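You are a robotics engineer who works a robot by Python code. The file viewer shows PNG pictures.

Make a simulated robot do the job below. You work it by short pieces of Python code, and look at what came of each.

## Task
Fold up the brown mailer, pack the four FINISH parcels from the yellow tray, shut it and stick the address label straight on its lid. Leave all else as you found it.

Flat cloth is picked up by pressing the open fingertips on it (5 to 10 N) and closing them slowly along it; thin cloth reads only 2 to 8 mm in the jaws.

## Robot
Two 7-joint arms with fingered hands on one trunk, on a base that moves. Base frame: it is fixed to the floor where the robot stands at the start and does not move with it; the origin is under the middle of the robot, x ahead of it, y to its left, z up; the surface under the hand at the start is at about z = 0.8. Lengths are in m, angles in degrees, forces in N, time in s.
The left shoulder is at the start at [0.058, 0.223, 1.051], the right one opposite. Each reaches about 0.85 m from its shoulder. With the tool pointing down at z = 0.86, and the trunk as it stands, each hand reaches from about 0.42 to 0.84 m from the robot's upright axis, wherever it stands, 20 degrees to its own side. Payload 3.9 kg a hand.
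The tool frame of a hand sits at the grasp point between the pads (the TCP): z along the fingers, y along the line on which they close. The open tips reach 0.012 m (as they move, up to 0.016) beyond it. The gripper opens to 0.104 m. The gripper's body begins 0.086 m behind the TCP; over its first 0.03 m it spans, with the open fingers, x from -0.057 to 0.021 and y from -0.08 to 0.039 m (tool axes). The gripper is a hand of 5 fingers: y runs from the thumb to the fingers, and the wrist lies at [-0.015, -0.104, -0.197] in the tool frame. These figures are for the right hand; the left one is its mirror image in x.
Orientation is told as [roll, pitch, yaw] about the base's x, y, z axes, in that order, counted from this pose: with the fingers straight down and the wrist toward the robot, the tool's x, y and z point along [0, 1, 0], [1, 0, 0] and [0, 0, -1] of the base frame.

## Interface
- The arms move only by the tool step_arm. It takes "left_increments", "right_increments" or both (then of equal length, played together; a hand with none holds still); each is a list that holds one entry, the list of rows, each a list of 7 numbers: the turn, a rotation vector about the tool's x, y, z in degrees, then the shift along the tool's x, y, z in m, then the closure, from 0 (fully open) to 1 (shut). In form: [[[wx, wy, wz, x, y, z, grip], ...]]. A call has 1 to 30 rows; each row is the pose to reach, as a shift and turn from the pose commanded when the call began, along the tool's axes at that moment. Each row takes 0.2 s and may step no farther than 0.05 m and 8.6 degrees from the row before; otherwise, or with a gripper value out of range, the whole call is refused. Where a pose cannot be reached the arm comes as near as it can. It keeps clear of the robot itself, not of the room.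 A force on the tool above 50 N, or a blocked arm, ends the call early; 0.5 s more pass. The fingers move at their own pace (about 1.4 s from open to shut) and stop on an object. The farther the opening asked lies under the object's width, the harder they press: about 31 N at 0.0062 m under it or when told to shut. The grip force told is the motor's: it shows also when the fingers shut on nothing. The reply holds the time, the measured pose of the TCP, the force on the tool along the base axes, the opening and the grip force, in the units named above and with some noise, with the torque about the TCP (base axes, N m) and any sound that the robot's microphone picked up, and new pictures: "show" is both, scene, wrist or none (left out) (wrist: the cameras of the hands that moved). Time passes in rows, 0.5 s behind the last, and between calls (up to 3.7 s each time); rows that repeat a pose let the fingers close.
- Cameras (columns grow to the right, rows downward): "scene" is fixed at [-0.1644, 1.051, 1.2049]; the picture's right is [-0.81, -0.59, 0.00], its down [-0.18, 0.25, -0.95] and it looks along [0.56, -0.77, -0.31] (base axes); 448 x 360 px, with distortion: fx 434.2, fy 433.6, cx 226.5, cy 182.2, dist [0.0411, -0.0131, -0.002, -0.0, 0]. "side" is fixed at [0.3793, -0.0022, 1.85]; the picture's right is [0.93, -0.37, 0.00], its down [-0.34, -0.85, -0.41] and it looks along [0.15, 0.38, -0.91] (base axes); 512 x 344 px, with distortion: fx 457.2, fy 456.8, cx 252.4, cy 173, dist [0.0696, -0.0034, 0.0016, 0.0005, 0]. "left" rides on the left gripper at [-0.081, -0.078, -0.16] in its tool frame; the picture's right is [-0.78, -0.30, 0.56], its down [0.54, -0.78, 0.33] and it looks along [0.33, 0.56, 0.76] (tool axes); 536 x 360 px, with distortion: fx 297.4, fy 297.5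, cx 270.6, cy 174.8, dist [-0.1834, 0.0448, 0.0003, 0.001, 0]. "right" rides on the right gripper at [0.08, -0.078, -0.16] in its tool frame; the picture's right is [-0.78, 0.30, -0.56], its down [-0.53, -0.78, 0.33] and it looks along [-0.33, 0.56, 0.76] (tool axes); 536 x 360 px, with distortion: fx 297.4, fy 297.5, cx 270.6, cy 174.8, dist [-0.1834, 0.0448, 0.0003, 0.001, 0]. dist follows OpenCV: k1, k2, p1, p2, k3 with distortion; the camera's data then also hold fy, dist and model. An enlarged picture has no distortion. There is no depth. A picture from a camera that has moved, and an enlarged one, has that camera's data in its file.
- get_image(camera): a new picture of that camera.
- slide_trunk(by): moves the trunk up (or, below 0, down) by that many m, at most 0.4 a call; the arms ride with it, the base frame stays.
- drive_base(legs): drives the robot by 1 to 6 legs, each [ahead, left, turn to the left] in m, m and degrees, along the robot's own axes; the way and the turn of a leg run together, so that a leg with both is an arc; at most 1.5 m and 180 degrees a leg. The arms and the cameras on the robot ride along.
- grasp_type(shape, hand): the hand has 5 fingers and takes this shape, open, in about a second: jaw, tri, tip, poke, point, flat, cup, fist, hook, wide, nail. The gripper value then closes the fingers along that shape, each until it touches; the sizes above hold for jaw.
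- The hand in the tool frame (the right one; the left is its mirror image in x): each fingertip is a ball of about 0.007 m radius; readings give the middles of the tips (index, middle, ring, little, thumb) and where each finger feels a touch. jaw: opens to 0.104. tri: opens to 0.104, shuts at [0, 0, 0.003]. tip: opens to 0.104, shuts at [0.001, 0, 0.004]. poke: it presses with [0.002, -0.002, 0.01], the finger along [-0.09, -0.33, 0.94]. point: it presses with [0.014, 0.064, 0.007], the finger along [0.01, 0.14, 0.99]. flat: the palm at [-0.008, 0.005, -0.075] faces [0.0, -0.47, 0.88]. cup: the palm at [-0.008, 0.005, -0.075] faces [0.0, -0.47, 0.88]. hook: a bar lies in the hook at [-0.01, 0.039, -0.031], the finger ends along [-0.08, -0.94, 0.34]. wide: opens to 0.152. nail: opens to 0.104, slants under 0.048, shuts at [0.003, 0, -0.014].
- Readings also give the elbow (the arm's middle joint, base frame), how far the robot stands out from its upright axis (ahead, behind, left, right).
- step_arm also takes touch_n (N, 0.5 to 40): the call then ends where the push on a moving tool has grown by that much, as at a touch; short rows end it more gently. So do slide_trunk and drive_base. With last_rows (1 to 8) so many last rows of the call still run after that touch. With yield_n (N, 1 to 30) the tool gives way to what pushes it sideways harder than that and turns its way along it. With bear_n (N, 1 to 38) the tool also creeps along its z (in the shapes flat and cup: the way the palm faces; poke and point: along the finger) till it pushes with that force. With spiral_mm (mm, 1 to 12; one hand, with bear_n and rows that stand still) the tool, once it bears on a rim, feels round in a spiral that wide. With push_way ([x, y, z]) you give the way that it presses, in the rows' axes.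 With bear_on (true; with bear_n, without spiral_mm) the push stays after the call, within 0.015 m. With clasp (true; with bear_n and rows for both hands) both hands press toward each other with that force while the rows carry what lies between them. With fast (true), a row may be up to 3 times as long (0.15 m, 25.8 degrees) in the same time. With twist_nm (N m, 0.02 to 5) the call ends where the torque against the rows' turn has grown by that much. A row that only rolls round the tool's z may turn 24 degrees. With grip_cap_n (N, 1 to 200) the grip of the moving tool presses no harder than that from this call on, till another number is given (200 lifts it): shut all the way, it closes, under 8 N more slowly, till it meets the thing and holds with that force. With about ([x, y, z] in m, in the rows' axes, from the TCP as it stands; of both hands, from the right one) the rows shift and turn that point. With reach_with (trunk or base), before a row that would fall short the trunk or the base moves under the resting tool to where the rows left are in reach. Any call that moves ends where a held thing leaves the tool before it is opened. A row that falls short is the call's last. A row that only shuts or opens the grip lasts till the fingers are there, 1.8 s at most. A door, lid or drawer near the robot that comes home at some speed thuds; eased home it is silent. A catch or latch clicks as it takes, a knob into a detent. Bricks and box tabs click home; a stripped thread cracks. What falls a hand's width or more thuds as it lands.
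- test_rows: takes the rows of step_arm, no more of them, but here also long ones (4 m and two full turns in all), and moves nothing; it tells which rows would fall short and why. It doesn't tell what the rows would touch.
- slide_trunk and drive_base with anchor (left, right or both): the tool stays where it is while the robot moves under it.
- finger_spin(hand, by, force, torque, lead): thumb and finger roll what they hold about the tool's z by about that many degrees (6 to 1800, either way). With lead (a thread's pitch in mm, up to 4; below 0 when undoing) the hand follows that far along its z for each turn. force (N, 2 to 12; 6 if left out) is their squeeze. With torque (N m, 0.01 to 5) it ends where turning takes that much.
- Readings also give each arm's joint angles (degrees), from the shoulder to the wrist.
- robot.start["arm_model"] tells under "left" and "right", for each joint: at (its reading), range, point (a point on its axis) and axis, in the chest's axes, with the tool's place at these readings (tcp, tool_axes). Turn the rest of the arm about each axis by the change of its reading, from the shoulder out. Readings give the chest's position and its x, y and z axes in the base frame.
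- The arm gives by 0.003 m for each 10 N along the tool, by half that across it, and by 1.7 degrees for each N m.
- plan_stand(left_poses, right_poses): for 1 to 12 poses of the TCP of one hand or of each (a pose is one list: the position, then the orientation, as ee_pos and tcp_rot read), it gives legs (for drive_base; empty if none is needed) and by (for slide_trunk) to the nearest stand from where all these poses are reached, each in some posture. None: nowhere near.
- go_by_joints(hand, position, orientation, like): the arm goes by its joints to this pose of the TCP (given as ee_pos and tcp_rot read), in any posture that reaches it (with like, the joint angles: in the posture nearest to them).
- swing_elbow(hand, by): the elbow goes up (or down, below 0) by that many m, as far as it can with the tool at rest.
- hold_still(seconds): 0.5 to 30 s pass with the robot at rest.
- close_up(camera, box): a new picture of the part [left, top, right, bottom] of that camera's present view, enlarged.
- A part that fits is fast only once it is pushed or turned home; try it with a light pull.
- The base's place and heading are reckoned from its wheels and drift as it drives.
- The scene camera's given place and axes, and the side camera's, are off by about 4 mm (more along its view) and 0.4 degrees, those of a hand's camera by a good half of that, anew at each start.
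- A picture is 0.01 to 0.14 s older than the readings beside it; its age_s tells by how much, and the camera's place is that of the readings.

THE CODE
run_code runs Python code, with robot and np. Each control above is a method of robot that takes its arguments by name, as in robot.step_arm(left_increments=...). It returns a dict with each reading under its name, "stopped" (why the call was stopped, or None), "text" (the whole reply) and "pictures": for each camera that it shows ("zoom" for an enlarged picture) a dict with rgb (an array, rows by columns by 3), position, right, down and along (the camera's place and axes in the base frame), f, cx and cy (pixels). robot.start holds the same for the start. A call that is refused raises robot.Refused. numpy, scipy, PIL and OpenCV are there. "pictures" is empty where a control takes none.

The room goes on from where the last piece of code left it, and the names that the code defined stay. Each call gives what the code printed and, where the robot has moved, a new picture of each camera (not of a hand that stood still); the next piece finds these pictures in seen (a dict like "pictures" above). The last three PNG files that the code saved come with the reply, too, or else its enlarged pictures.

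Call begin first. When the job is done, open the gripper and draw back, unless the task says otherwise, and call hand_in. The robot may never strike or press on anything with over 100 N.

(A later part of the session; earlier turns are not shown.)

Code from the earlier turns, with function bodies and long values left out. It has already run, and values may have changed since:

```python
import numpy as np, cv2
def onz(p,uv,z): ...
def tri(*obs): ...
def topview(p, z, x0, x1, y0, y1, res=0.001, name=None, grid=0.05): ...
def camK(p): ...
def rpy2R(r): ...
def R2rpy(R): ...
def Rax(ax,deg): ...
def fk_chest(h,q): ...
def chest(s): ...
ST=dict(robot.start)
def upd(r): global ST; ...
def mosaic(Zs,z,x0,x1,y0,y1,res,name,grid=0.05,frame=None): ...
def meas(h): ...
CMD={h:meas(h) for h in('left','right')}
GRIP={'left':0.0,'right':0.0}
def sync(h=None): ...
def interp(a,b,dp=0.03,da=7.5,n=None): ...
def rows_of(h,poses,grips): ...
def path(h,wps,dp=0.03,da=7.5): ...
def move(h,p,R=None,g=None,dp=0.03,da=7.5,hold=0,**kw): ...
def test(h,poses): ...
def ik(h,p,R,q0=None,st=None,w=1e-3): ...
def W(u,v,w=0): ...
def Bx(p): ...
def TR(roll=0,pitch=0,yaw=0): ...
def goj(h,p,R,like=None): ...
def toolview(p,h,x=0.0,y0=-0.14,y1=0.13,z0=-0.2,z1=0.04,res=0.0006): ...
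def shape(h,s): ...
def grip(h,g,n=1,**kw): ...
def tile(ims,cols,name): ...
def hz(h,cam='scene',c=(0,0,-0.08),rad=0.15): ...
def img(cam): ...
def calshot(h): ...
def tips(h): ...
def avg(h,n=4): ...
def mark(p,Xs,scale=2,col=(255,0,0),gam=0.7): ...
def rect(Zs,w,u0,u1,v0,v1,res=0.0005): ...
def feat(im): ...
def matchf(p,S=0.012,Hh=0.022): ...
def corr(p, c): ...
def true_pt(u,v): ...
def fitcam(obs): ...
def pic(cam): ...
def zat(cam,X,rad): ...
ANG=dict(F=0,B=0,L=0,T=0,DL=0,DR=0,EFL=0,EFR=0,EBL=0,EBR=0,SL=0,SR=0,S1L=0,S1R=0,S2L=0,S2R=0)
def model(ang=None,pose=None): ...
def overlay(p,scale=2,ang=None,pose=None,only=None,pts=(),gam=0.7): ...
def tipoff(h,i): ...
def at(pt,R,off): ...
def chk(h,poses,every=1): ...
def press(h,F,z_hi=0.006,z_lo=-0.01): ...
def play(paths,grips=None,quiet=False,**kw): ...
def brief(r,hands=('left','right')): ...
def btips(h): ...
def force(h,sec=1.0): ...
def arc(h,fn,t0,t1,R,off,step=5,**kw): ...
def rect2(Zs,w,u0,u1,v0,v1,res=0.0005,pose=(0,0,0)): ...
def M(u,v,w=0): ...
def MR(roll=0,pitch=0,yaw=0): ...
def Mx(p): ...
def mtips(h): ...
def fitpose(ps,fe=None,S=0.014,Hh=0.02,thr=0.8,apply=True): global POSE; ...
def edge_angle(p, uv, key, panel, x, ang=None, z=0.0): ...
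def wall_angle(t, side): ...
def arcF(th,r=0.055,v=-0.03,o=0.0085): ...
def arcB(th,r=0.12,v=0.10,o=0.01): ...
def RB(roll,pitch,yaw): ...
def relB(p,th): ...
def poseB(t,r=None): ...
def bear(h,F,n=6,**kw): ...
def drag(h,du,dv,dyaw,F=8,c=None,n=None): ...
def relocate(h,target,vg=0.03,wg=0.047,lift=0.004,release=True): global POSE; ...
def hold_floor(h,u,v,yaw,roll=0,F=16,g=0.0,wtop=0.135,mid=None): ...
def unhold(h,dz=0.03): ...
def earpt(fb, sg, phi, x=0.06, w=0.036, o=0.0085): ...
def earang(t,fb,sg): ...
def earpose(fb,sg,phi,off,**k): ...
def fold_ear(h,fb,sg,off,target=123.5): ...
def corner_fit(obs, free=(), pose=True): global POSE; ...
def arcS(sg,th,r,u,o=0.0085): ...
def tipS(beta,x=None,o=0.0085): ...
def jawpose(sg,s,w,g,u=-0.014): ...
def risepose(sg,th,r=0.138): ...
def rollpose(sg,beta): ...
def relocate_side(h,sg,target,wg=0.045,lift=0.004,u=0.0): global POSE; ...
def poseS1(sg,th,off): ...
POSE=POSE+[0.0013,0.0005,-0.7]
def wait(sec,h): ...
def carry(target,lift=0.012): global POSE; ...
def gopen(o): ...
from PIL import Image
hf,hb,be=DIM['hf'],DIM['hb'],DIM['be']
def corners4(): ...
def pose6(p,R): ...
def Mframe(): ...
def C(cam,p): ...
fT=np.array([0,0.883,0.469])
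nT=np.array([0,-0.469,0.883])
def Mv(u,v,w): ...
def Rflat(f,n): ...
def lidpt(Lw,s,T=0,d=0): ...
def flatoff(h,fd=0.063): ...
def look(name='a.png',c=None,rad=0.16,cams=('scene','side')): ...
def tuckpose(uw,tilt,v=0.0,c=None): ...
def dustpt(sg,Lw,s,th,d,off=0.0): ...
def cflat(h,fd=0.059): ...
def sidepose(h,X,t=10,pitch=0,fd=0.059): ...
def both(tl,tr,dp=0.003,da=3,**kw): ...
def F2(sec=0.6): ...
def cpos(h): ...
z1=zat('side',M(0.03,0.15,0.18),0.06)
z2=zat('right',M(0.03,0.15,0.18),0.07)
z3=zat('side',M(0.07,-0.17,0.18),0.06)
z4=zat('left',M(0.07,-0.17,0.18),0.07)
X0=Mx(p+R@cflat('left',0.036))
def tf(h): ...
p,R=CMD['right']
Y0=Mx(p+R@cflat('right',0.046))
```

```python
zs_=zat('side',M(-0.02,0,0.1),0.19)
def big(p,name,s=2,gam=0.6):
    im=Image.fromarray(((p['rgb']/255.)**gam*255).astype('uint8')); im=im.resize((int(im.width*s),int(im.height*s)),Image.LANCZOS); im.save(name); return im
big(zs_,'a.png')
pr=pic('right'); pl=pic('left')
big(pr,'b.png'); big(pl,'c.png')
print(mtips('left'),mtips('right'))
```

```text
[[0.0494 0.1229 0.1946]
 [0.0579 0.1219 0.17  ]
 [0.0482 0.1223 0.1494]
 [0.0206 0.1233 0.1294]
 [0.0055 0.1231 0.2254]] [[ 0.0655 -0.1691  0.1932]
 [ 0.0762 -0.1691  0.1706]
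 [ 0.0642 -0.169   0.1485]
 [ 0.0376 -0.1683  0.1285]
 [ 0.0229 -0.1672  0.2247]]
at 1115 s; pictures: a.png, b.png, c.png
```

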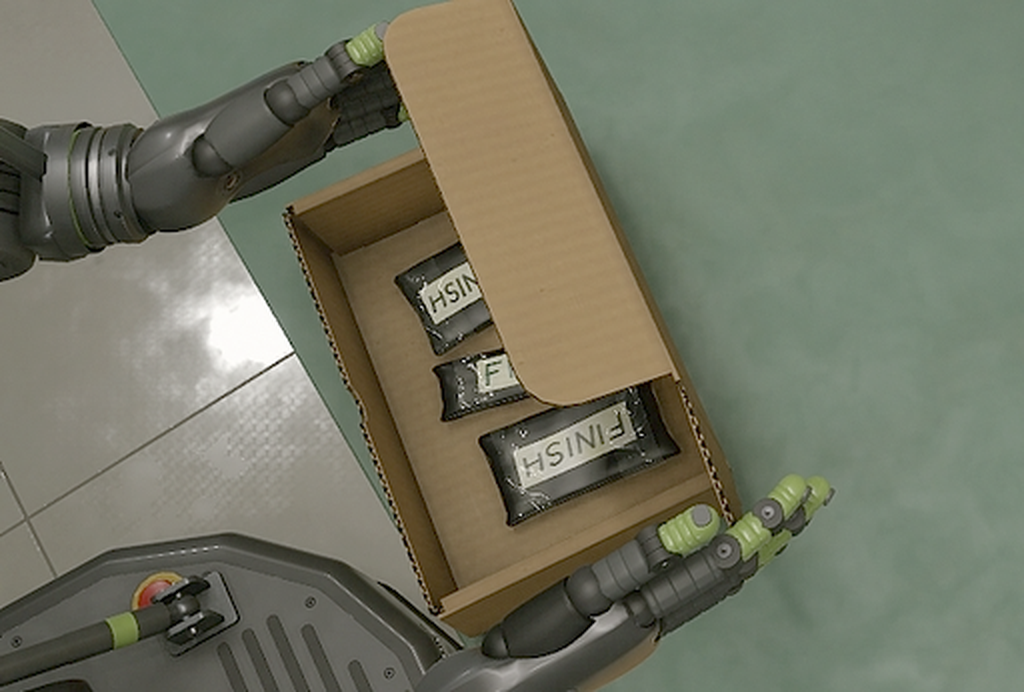

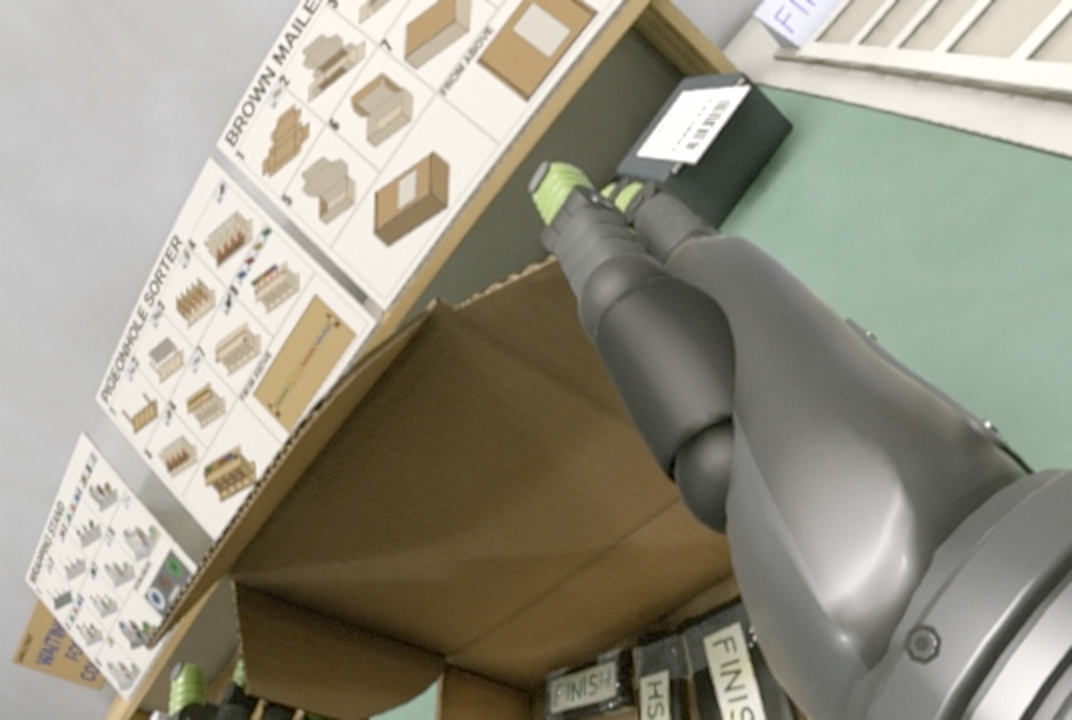

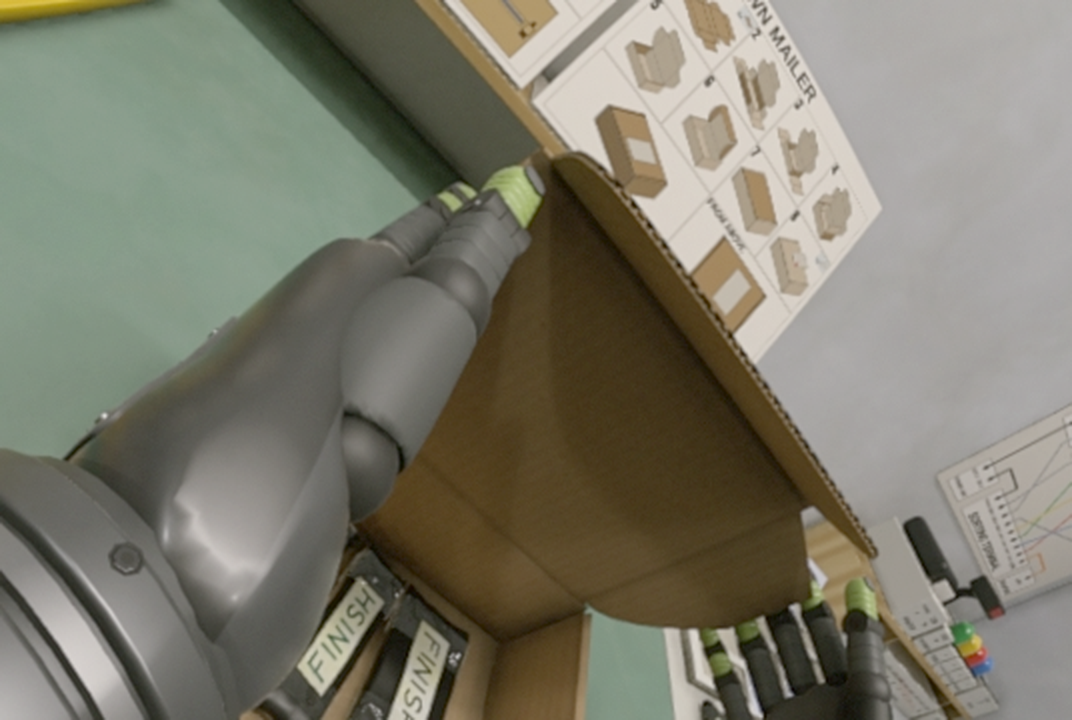

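```python
pL,RL=CMD['left']; pR,RR=CMD['right']
r=both((pL+Mv(0.025,-0.002,0),RL),(pR+Mv(0.058,-0.004,0),RR),dp=0.003,quiet=True)
print(F2(0.5),tf('left'),tf('right'))
zz=look(c=M(0.05,0,0.15),rad=0.2)
```

```text
{'left': array([-0.3,  3.8,  0.6]), 'right': array([ 0.2, -3.8, -0.5])} [0.074, 0.086, None, None, None] [0.039, None, None, None, None]
at 1121 s; pictures: scene, right, left, side, a.png
```

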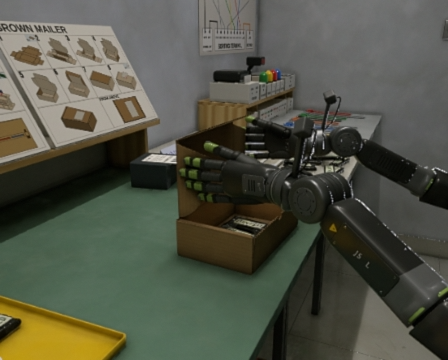

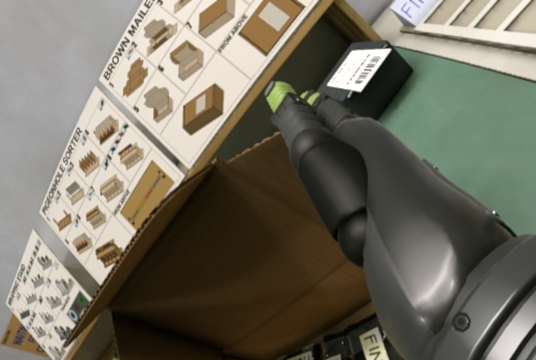

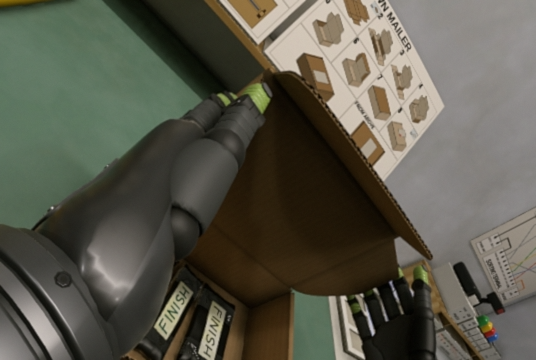

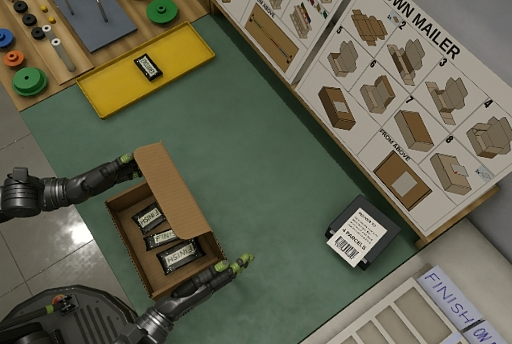

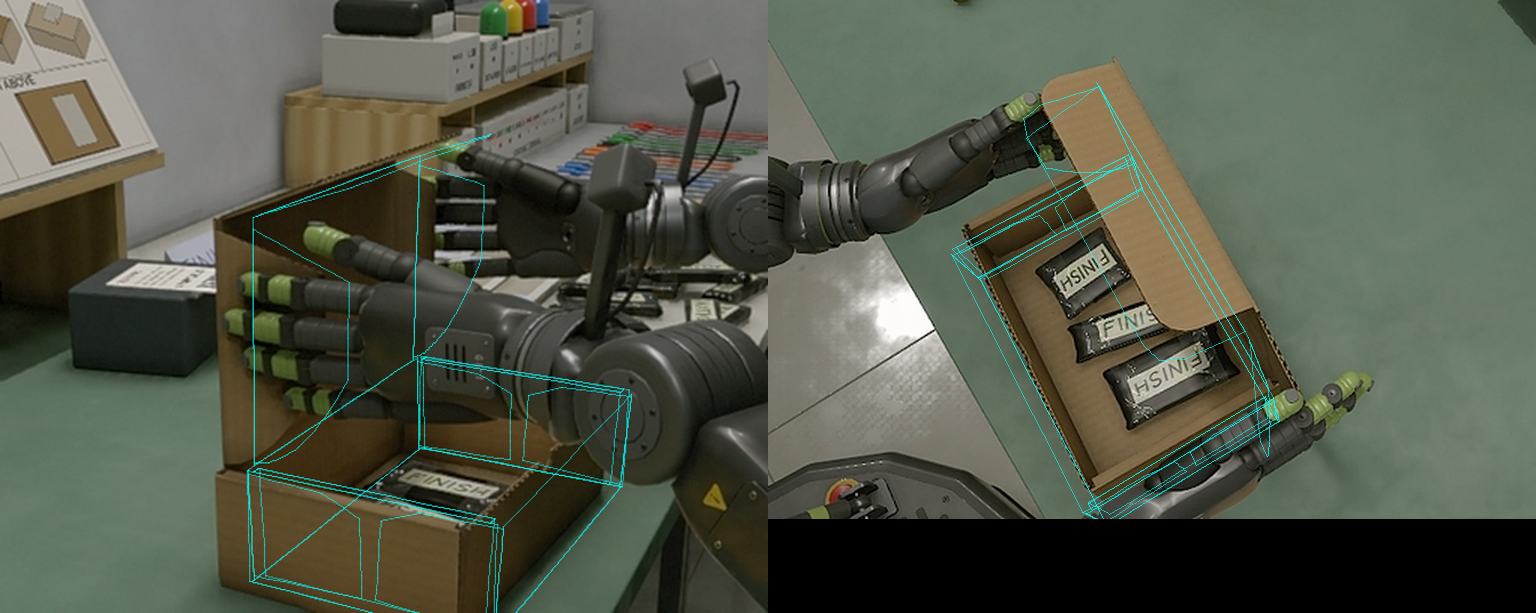

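```python
pL,RL=CMD['left']; pR,RR=CMD['right']
r=both((pL+Mv(0,0.012,0),RL),(pR+Mv(0,-0.002,0),RR),dp=0.002,quiet=True)
r=both((pL+Mv(0,0.055,0),RL),(pR+Mv(-0.01,-0.06,0.0),RR),dp=0.005,quiet=True)
sync()
zs_=zat('side',M(0.03,0,0.1),0.2); zc_=zat('scene',M(0.03,0,0.12),0.17)
big(zs_,'a.png'); big(zc_,'b.png'); pr=pic('right'); big(pr,'c.png')
```

```text
at 1125 s; pictures: scene, right, left, side, a.png, b.png, c.png
```

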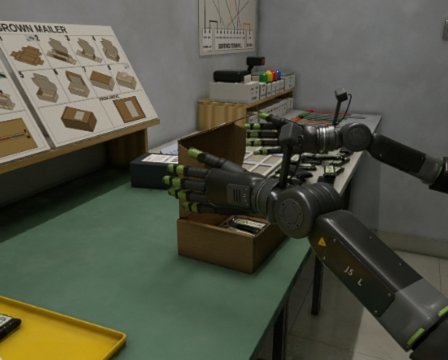

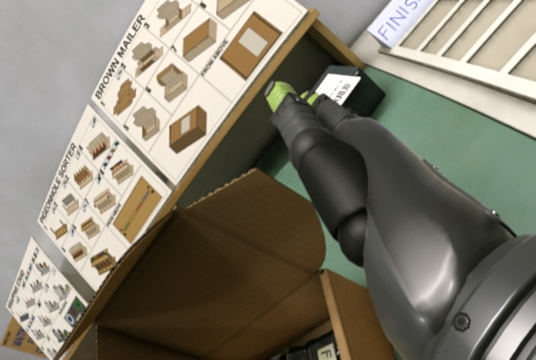

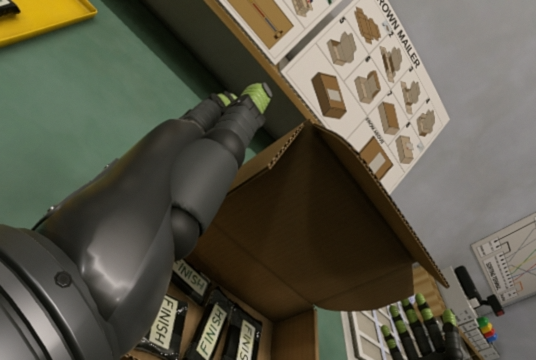

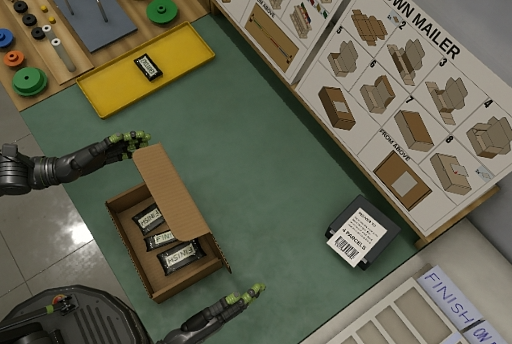

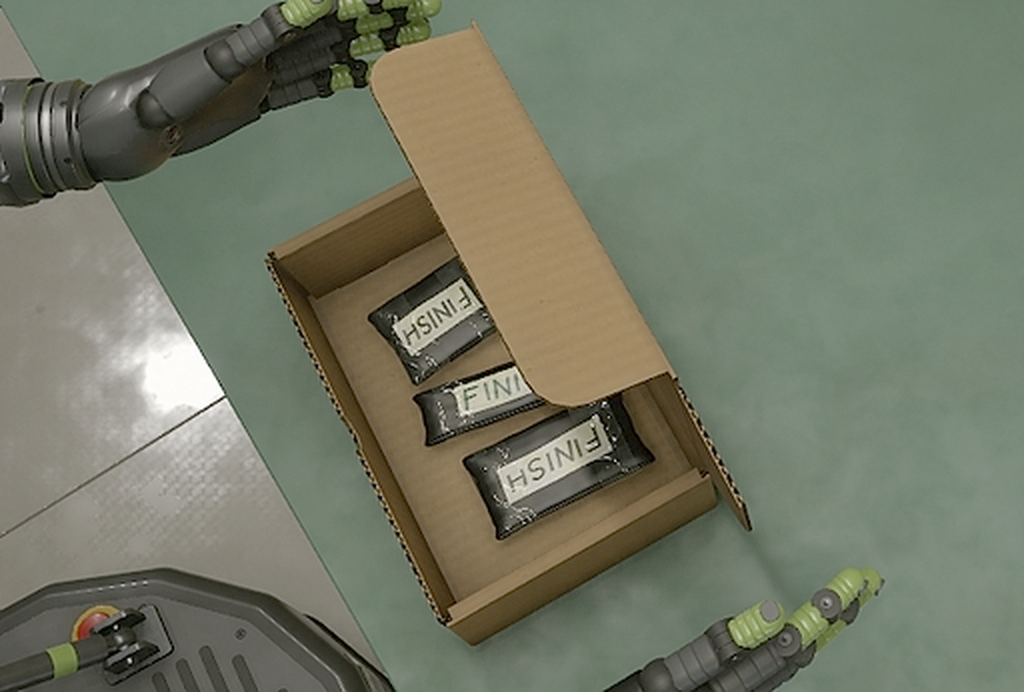

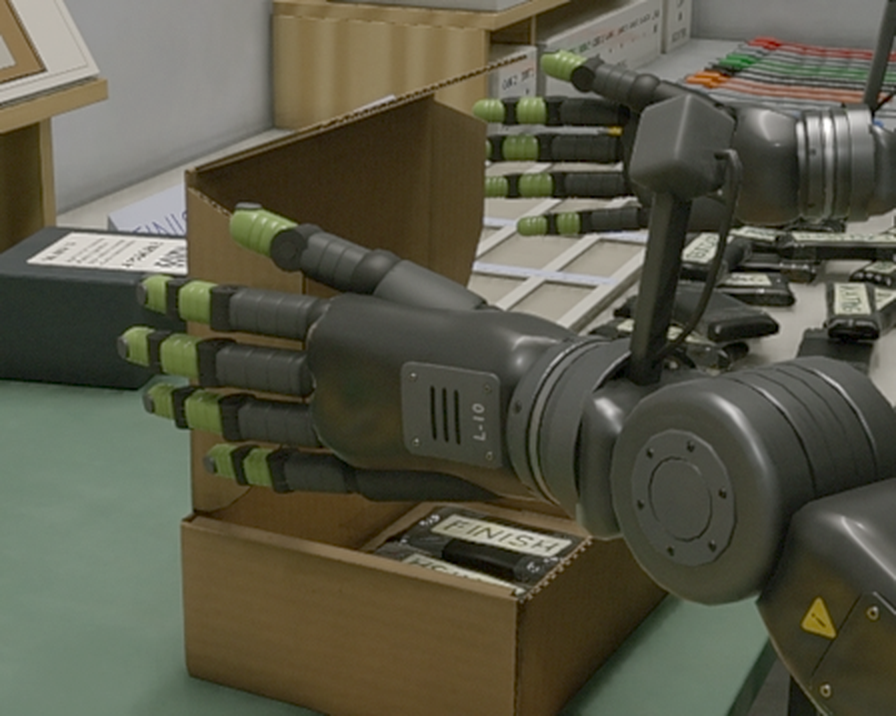

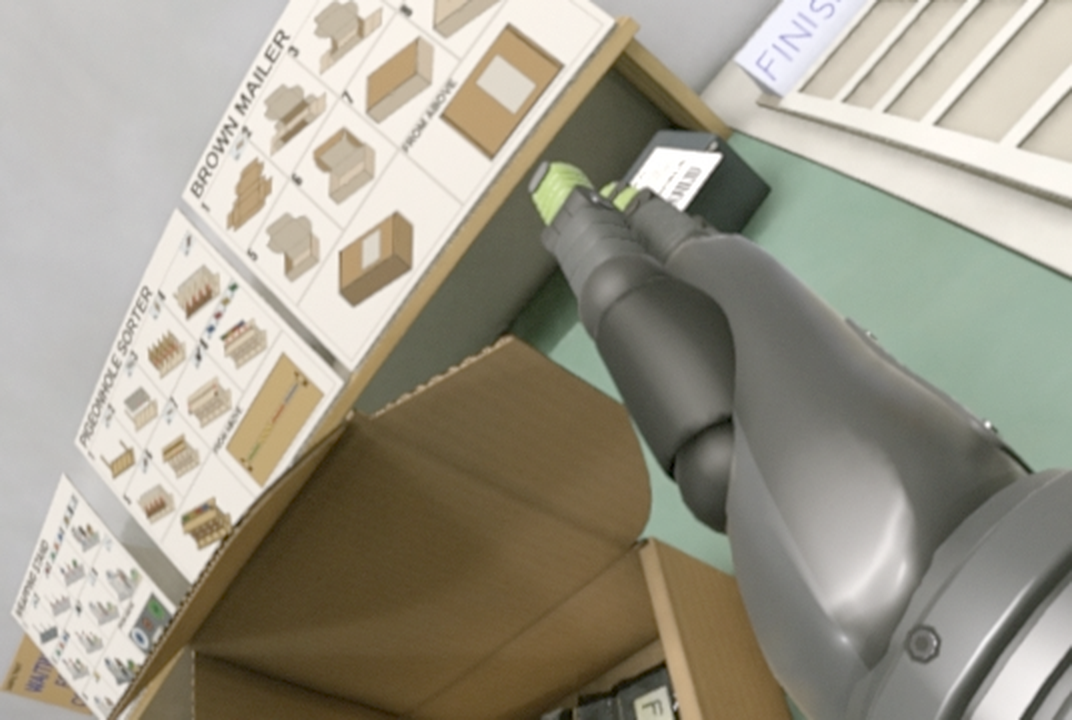

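```python
m=model(ANG,POSE); Tm,Pm=m['DR']; print(np.round((np.linalg.inv(Tm)@np.c_[Pm,np.ones(len(Pm))].T).T[-3:,:3],4))
ANG['DR']=0; ANG['DL']=65; ANG['L']=3
h2=lambda x,y:(x/2,y/2)
corner_fit([(zs_,'F',(hf,-be,0),h2(269,256)),(zs_,'F',(hf,be,0),h2(443,619)),(zs_,'B',(hb,-be,0),h2(708,472)),
 (zs_,'L',(0.1548,0.1131,0),h2(474,22)),(zs_,'L',(0.1548,-0.1131,0),h2(673,374)),(zs_,'DR',(0.0643,0.126,0),h2(745,505)),
 (pr,'DR',(0.0643,0.126,0),h2(511,338)),(pr,'L',(0.1548,-0.1131,0),h2(352,410)),(zc_,'L',(0.1548,0.1131,0),h2(188,172)),(zc_,'F',(hf,-be,0),h2(521,593))],free=('L','DR'))
pl=pic('left')
tile([overlay(zs_,1.5),overlay(pl,1.45),overlay(pr,1.45),overlay(zc_,1.45)],2,'a.png')
```

```text
[[ 0.0643  0.068   0.    ]
 [ 0.0643  0.126   0.    ]
 [-0.      0.148   0.    ]]
[ 0.028   0.0064 -0.3102] {'L': np.float64(3.6), 'DR': np.float64(0.2)} [-0.1  1.4 -0.4  0.4  1.4 -2.5 -0.4  0.2  1.1  3.7 -0.6  1.8 -3.9 -1.7
 -1.4  0.4 -1.6 -1.6  0.1  3.1]
at 1125 s; pictures: a.png
```

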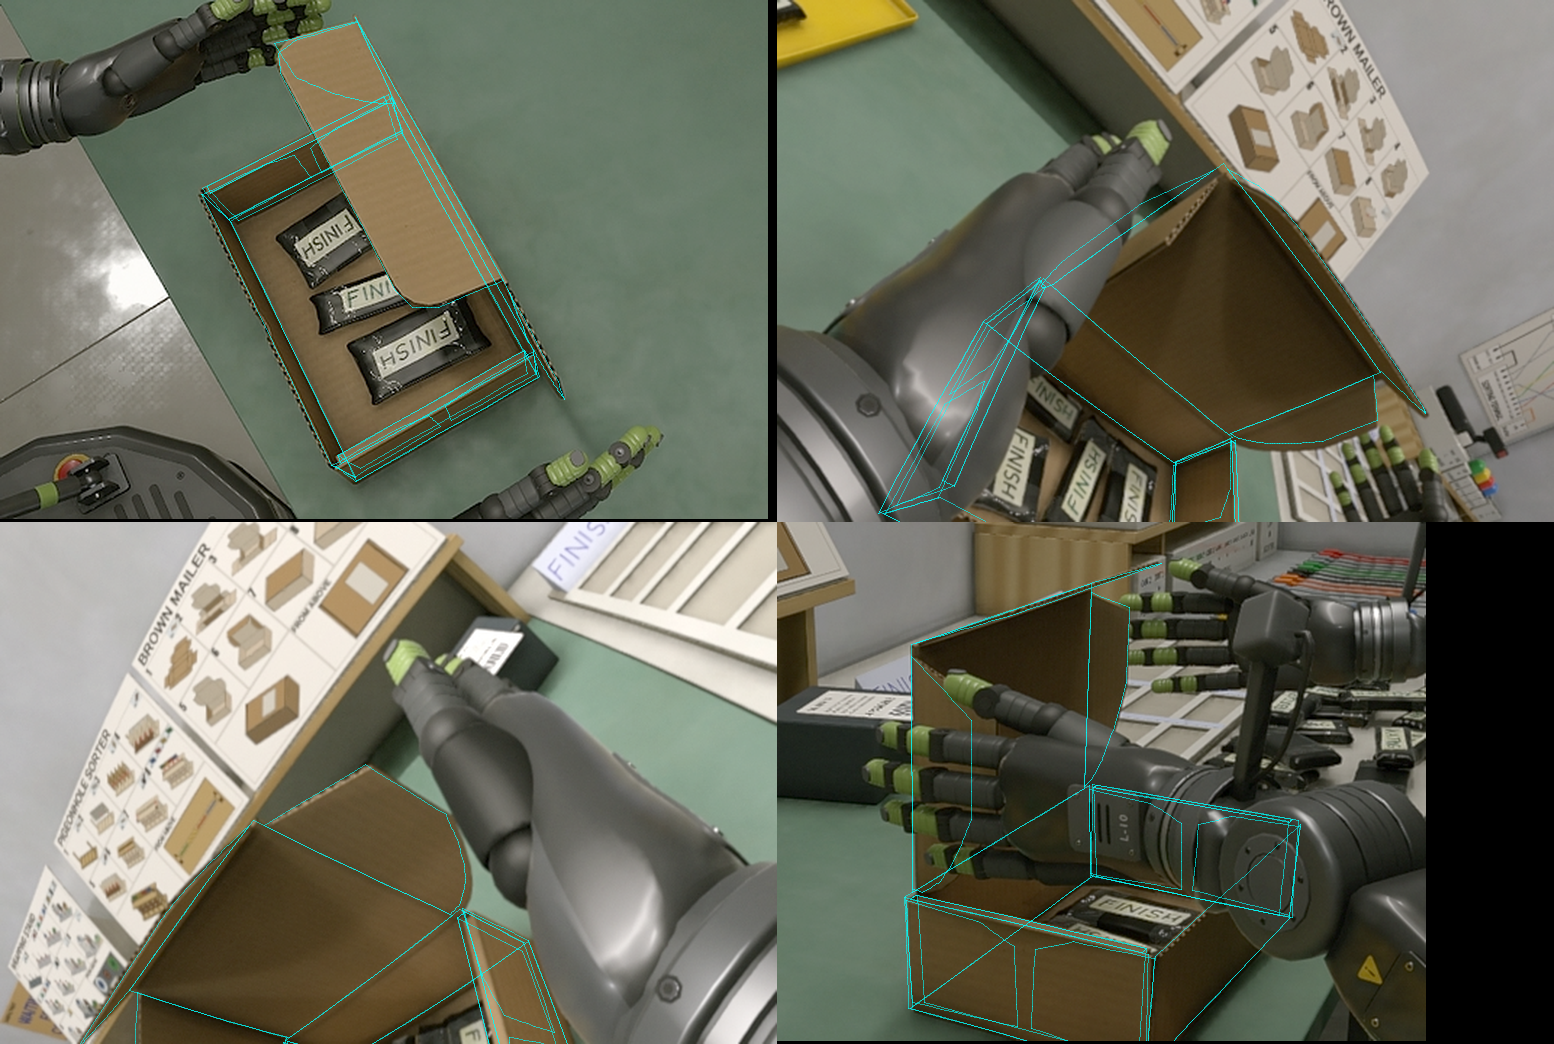

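```python
corner_fit([(pl,'DL',(0.0643,-0.126,0),(269.7,167.6))],free=('DL',),pose=False)
print(ANG['DL'],ANG['L'],POSE)
Lw=ANG['L']-2
def pinchR(th,d=0.038,s=0.108,extra=0):
    return (M(*dustpt(-1,Lw,s,th,d)),MR(0,0,-th-extra))
P0=pinchR(0)
up=(P0[0]+Mv(0,-0.01,0.07),P0[1])
pR,RR=CMD['right']
pp=path('right',[(pR+Mv(0,-0.04,0.04),RR),(M(0.06,-0.25,0.28),P0[1]),up],0.035,7.5)
print(len(pp),test('right',pp+[P0,pinchR(20),pinchR(40)])[:300])
chk('right',pp+[P0,pinchR(20),pinchR(40)],3)
```

```text
[ 0.028   0.0064 -0.3102] {'DL': np.float64(85.3)} [ 1.5 -1.3]
85.31514509359427 3.6052097952327293 [ 0.02802309  0.00638735 -0.31019602]
18 every row is in reach
right fingertips at the last pose, as now bent (base frame): [[0.47, 0.175, 1.006], [0.467, 0.15, 1.001], [0.447, 0.137, 1.006], [0.418, 0.129, 1.018], [0.452, 0.22, 1.029]]
    [ 0.059 -0.181  0.208] [  7.  27.  -7. 115.  39. -28.  83.] 0.0 0.0 elb [-0.4  -0.37  0.1 ] wr [-0.13 -0.3   0.21]
    [ 0.063 -0.207  0.236] [ 15.  39.  -8. 116.  47. -40.  80.] 0.0 0.0 elb [-0.37 -0.43  0.14] wr [-0.12 -0.33  0.27]
    [ 0.07  -0.217  0.248] [ 30.  47. -15. 114.  53. -56.  70.] 0.0 0.0 elb [-0.33 -0.46  0.2 ] wr [-0.09 -0.34  0.34]
    [ 0.076 -0.227  0.26 ] [ 47.  47. -25. 109.  55. -74.  58.] 0.0 0.0 elb [-0.28 -0.46  0.24] wr [-0.06 -0.32  0.41]
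    [ 0.082 -0.237  0.272] [ 63.  43. -35. 102.  53. -89.  45.] 0.0 0.0 elb [-0.23 -0.44  0.28] wr [-0.04 -0.29  0.46]
    [ 0.093 -0.214  0.271] [ 71.  36. -44.  97.  47. -97.  39.] 0.0 0.0 elb [-0.19 -0.41  0.3 ] wr [-0.01 -0.23  0.47]
    [ 0.107 -0.145  0.183] [ 64.  28. -51.  94.  37. -90.  46.] 0.0 0.0 elb [-0.18 -0.37  0.26] wr [ 0.   -0.16  0.38]
at 1125 s; pictures: scene, side
```

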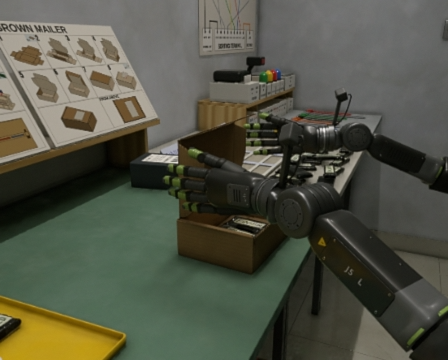

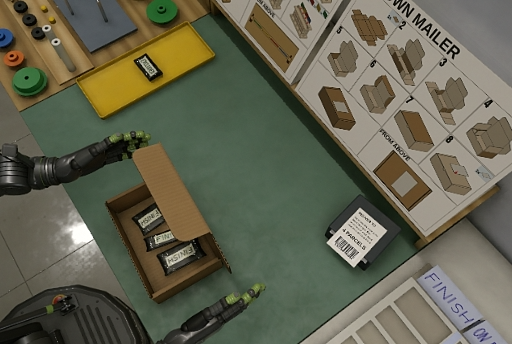

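```python
def pinchR(th,d=0.040,s=0.108,extra=0):
    return (M(*dustpt(-1,Lw,s,th,d)),MR(15,0,-th-extra))
P0=pinchR(0); up=(P0[0]+Mv(0,-0.02,0.065),P0[1])
pp=path('right',[(pR+Mv(0,-0.04,0.04),RR),(M(0.06,-0.25,0.28),P0[1])],0.035,7.5)
r=play({'right':pp},{'right':0.0},quiet=True)
shape('right','jaw')
r=move('right',*up,g=gopen(0.03),hold=4,quiet=True)
corner=dustpt(1,Lw,0.097,0,0)
pl_=path('left',[sidepose('left',corner+[0.0,0.04,0],45,2,fd=0.06),sidepose('left',corner+[0.007,0.007,0],45,2,fd=0.06)],0.01,5)
print(test('left',pl_)[:80])
r=play({'left':pl_},{'left':0.0},quiet=True)
sync()
r=move('right',*P0,dp=0.01)
print(mtips('right'),mtips('left'))
zz=look(c=M(0.05,0,0.15),rad=0.2)
```

```text
every row is in reach
left fingertips at the last pose, as now bent (base frame)
t=1138.5 stop=None
  right: box=[0.1067, -0.1472, 0.1851] rpy=[15.2, -0.2, -0.6] F=[-0.3, 0.3, -0.1] open=0.0301 gf=0.0 q=[61, 35, -48, 97, 48, -78, 50]
[[ 0.101  -0.1469  0.1823]
 [ 0.1013 -0.163   0.1784]
 [ 0.1013 -0.1799  0.1777]
 [ 0.1043 -0.1974  0.1854]
 [ 0.0571 -0.152   0.1817]] [[0.0984 0.1102 0.1922]
 [0.106  0.1037 0.1693]
 [0.0981 0.1117 0.1494]
 [0.08   0.129  0.1268]
 [0.0689 0.1441 0.2226]]
at 1138 s; pictures: scene, right, left, side, a.png
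```

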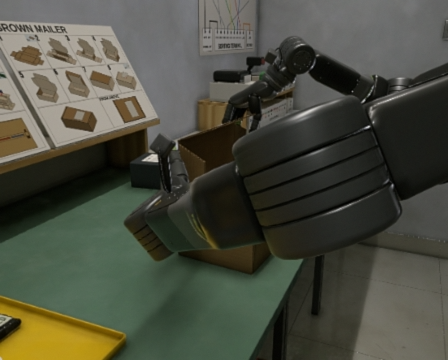

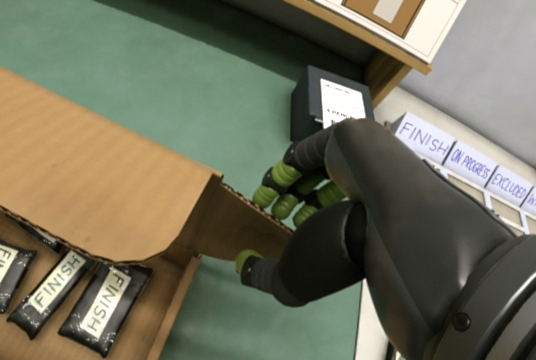

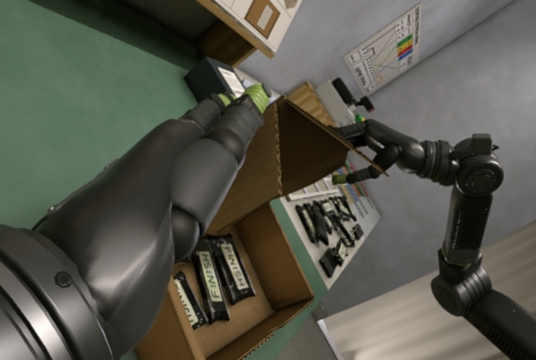

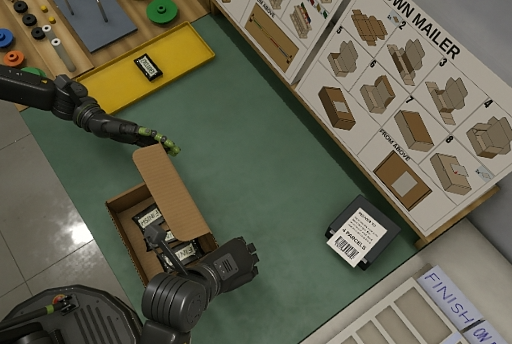

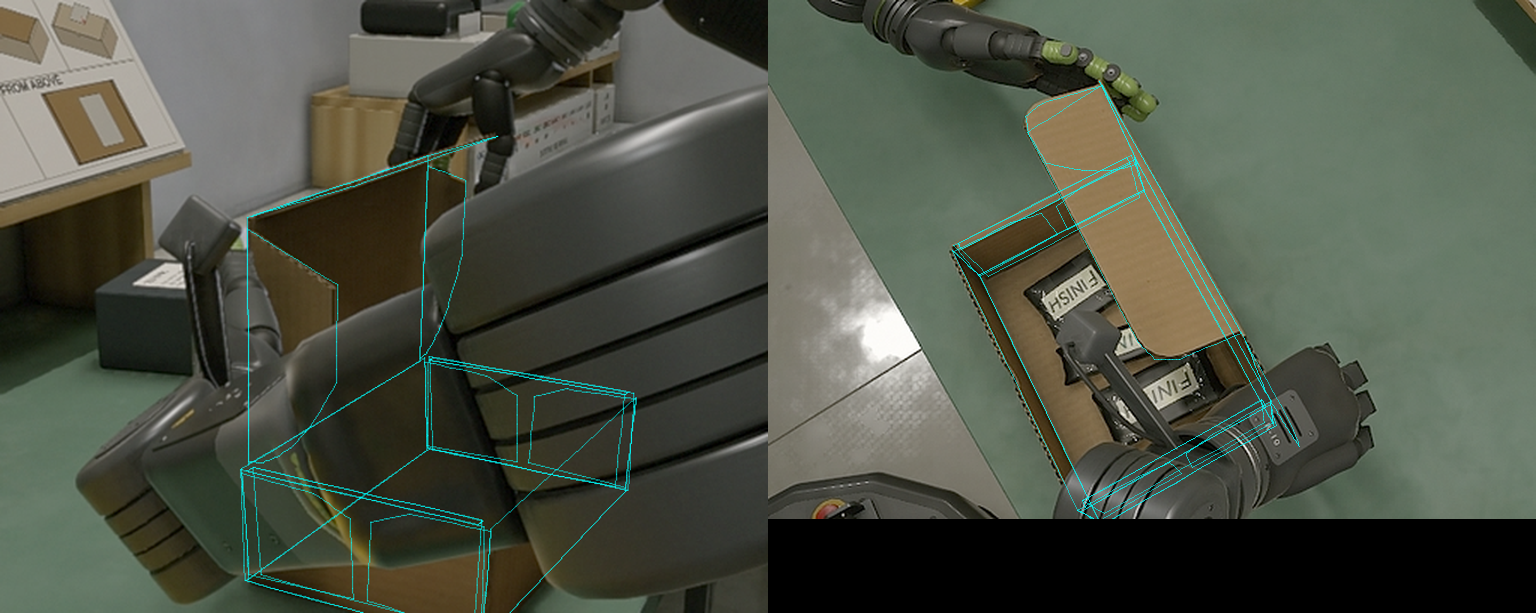

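```python
r=grip('right',1.0,n=6,grip_cap_n=30)
print(mtips('right'))
wps=[pinchR(th,extra=ex) for th,ex in ((5,2),(10,4),(18,5),(26,5),(33,5))]
r=play({'right':path('right',wps,0.003,2.5)},{'right':1.0})
print(F2(0.5),tf('left')); print(mtips('right'), ST['right_torque'])
ANG['DR']=33
zz=look(c=M(0.05,0,0.15),rad=0.2,cams=('side',))
pr=pic('right'); pl=pic('left')
tile([overlay(zz[0],1.5),overlay(pl,1.45),overlay(pr,1.45)],2,'a.png')
```

```text
# ['right_mean force: [-0.1, 0.02, 0.04]', 'right_touch: [[0.0065, 0.0001, 0.0039], [-0.0097, -0.0027, 0.0042], [-0.0264, -0.0042, -0.0001], -, [0.001, -0.0041, 0.0025]]']
t=1140.8 stop=None
  right: box=[0.1066, -0.1468, 0.1849] rpy=[15.2, -0.2, -0.5] F=[0.7, -1.1, -0.2] open=0.0 gf=30.1 q=[61, 35, -48, 97, 48, -78, 50]
[[ 0.0836 -0.1453  0.183 ]
 [ 0.0822 -0.1609  0.1792]
 [ 0.0809 -0.1805  0.1773]
 [ 0.0818 -0.1979  0.1854]
 [ 0.0715 -0.1514  0.1825]]
  # ['right_touch: [[0.0059, -0.0004, 0.0045], [-0.0101, -0.0019, 0.0019], [-0.0264, -0.0021, 0.0], -, [-0.0001, -0.0042, 0.002]]']
t=1144.7 stop=None
  right: box=[0.0844, -0.1419, 0.184] rpy=[15.2, -0.5, -38.1] F=[-0.5, -0.8, 1.9] open=0.0 gf=29.7 q=[61, 27, -52, 104, 25, -104, 90]
{'left': array([ 0.3,  0.1, -0.2]), 'right': array([-0. , -0.5,  2.7])} [0.074, None, None, None, None]
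[[ 0.0639 -0.1442  0.182 ]
 [ 0.052  -0.1596  0.1776]
 [ 0.0429 -0.169   0.1769]
 [ 0.0314 -0.1848  0.1845]
 [ 0.0512 -0.1426  0.1822]] [-0.03, -0.04, 0.08]
at 1145 s; pictures: scene, right, side, a.png
```

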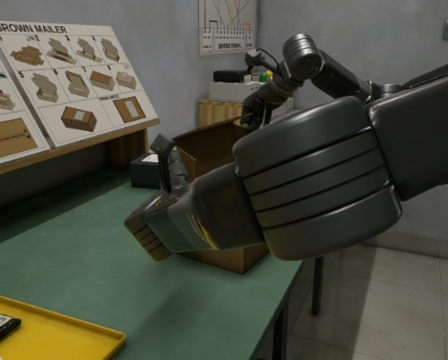

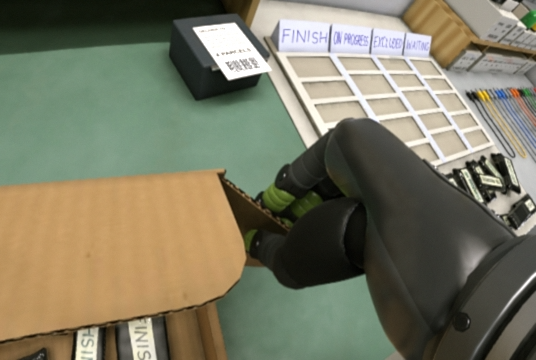

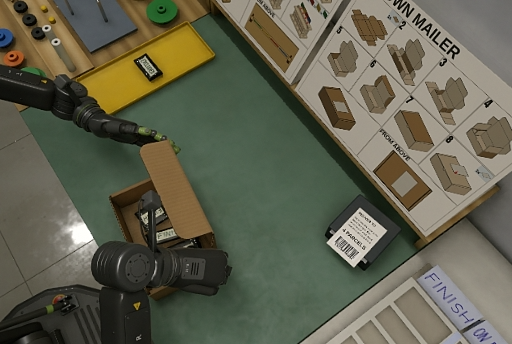

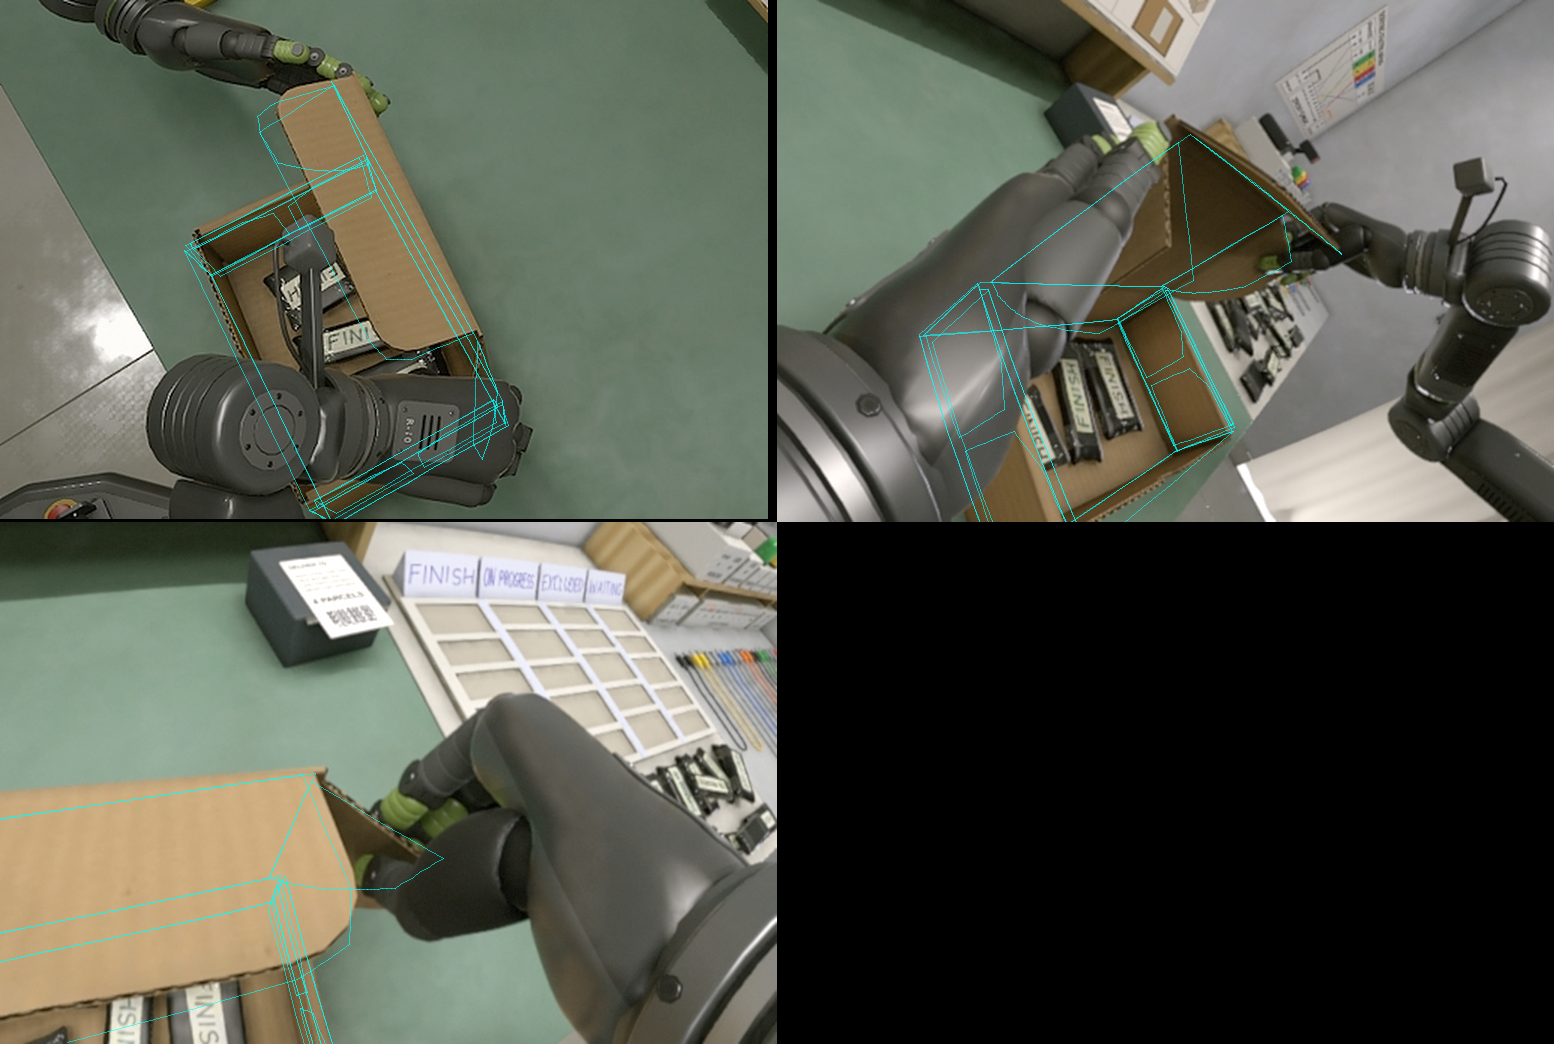

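```python
wps=[pinchR(th,extra=ex) for th,ex in ((26,2),(20,0))]
r=play({'right':path('right',wps,0.003,2.5)},{'right':1.0},quiet=True)
r=move('right',CMD['right'][0],g=gopen(0.03),hold=4,quiet=True)
pp=path('right',[(CMD['right'][0]+Mv(0.005,-0.03,0.06),CMD['right'][1]),(M(0.06,-0.26,0.28),MR(15,0,0))],0.02,6)
r=play({'right':pp},{'right':GRIP['right']},quiet=True)
r=play({'left':path('left',[sidepose('left',corner+[0.02,0.03,0],45,2,fd=0.06),sidepose('left',corner+[-0.03,0.08,0],10,2,fd=0.06)],0.012,5)},{'left':0.0},quiet=True)
shape('right','flat')
pp=path('right',[sidepose('right',[0.06,-0.25,0.19],10,2)],0.03,7)
print(test('right',pp)[:80]); r=play({'right':pp},{'right':0.0})
sync()
zs_=zat('side',M(0.03,0,0.1),0.2); zc_=zat('scene',M(0.03,0,0.12),0.17)
big(zs_,'a.png'); pl=pic('left'); big(pl,'b.png'); pr=pic('right'); big(pr,'c.png')
```

```text
every row is in reach
right fingertips at the last pose, as now bent (base frame
t=1160.0 stop=None
  right: box=[0.0163, -0.189, 0.2028] rpy=[89.3, 1.4, -18.4] F=[-0.7, 0.3, 0.4] open=0.096 gf=0.0 q=[3, 41, -8, 113, 86, -20, 48]
at 1160 s; pictures: scene, right, left, side, a.png, b.png, c.png
```

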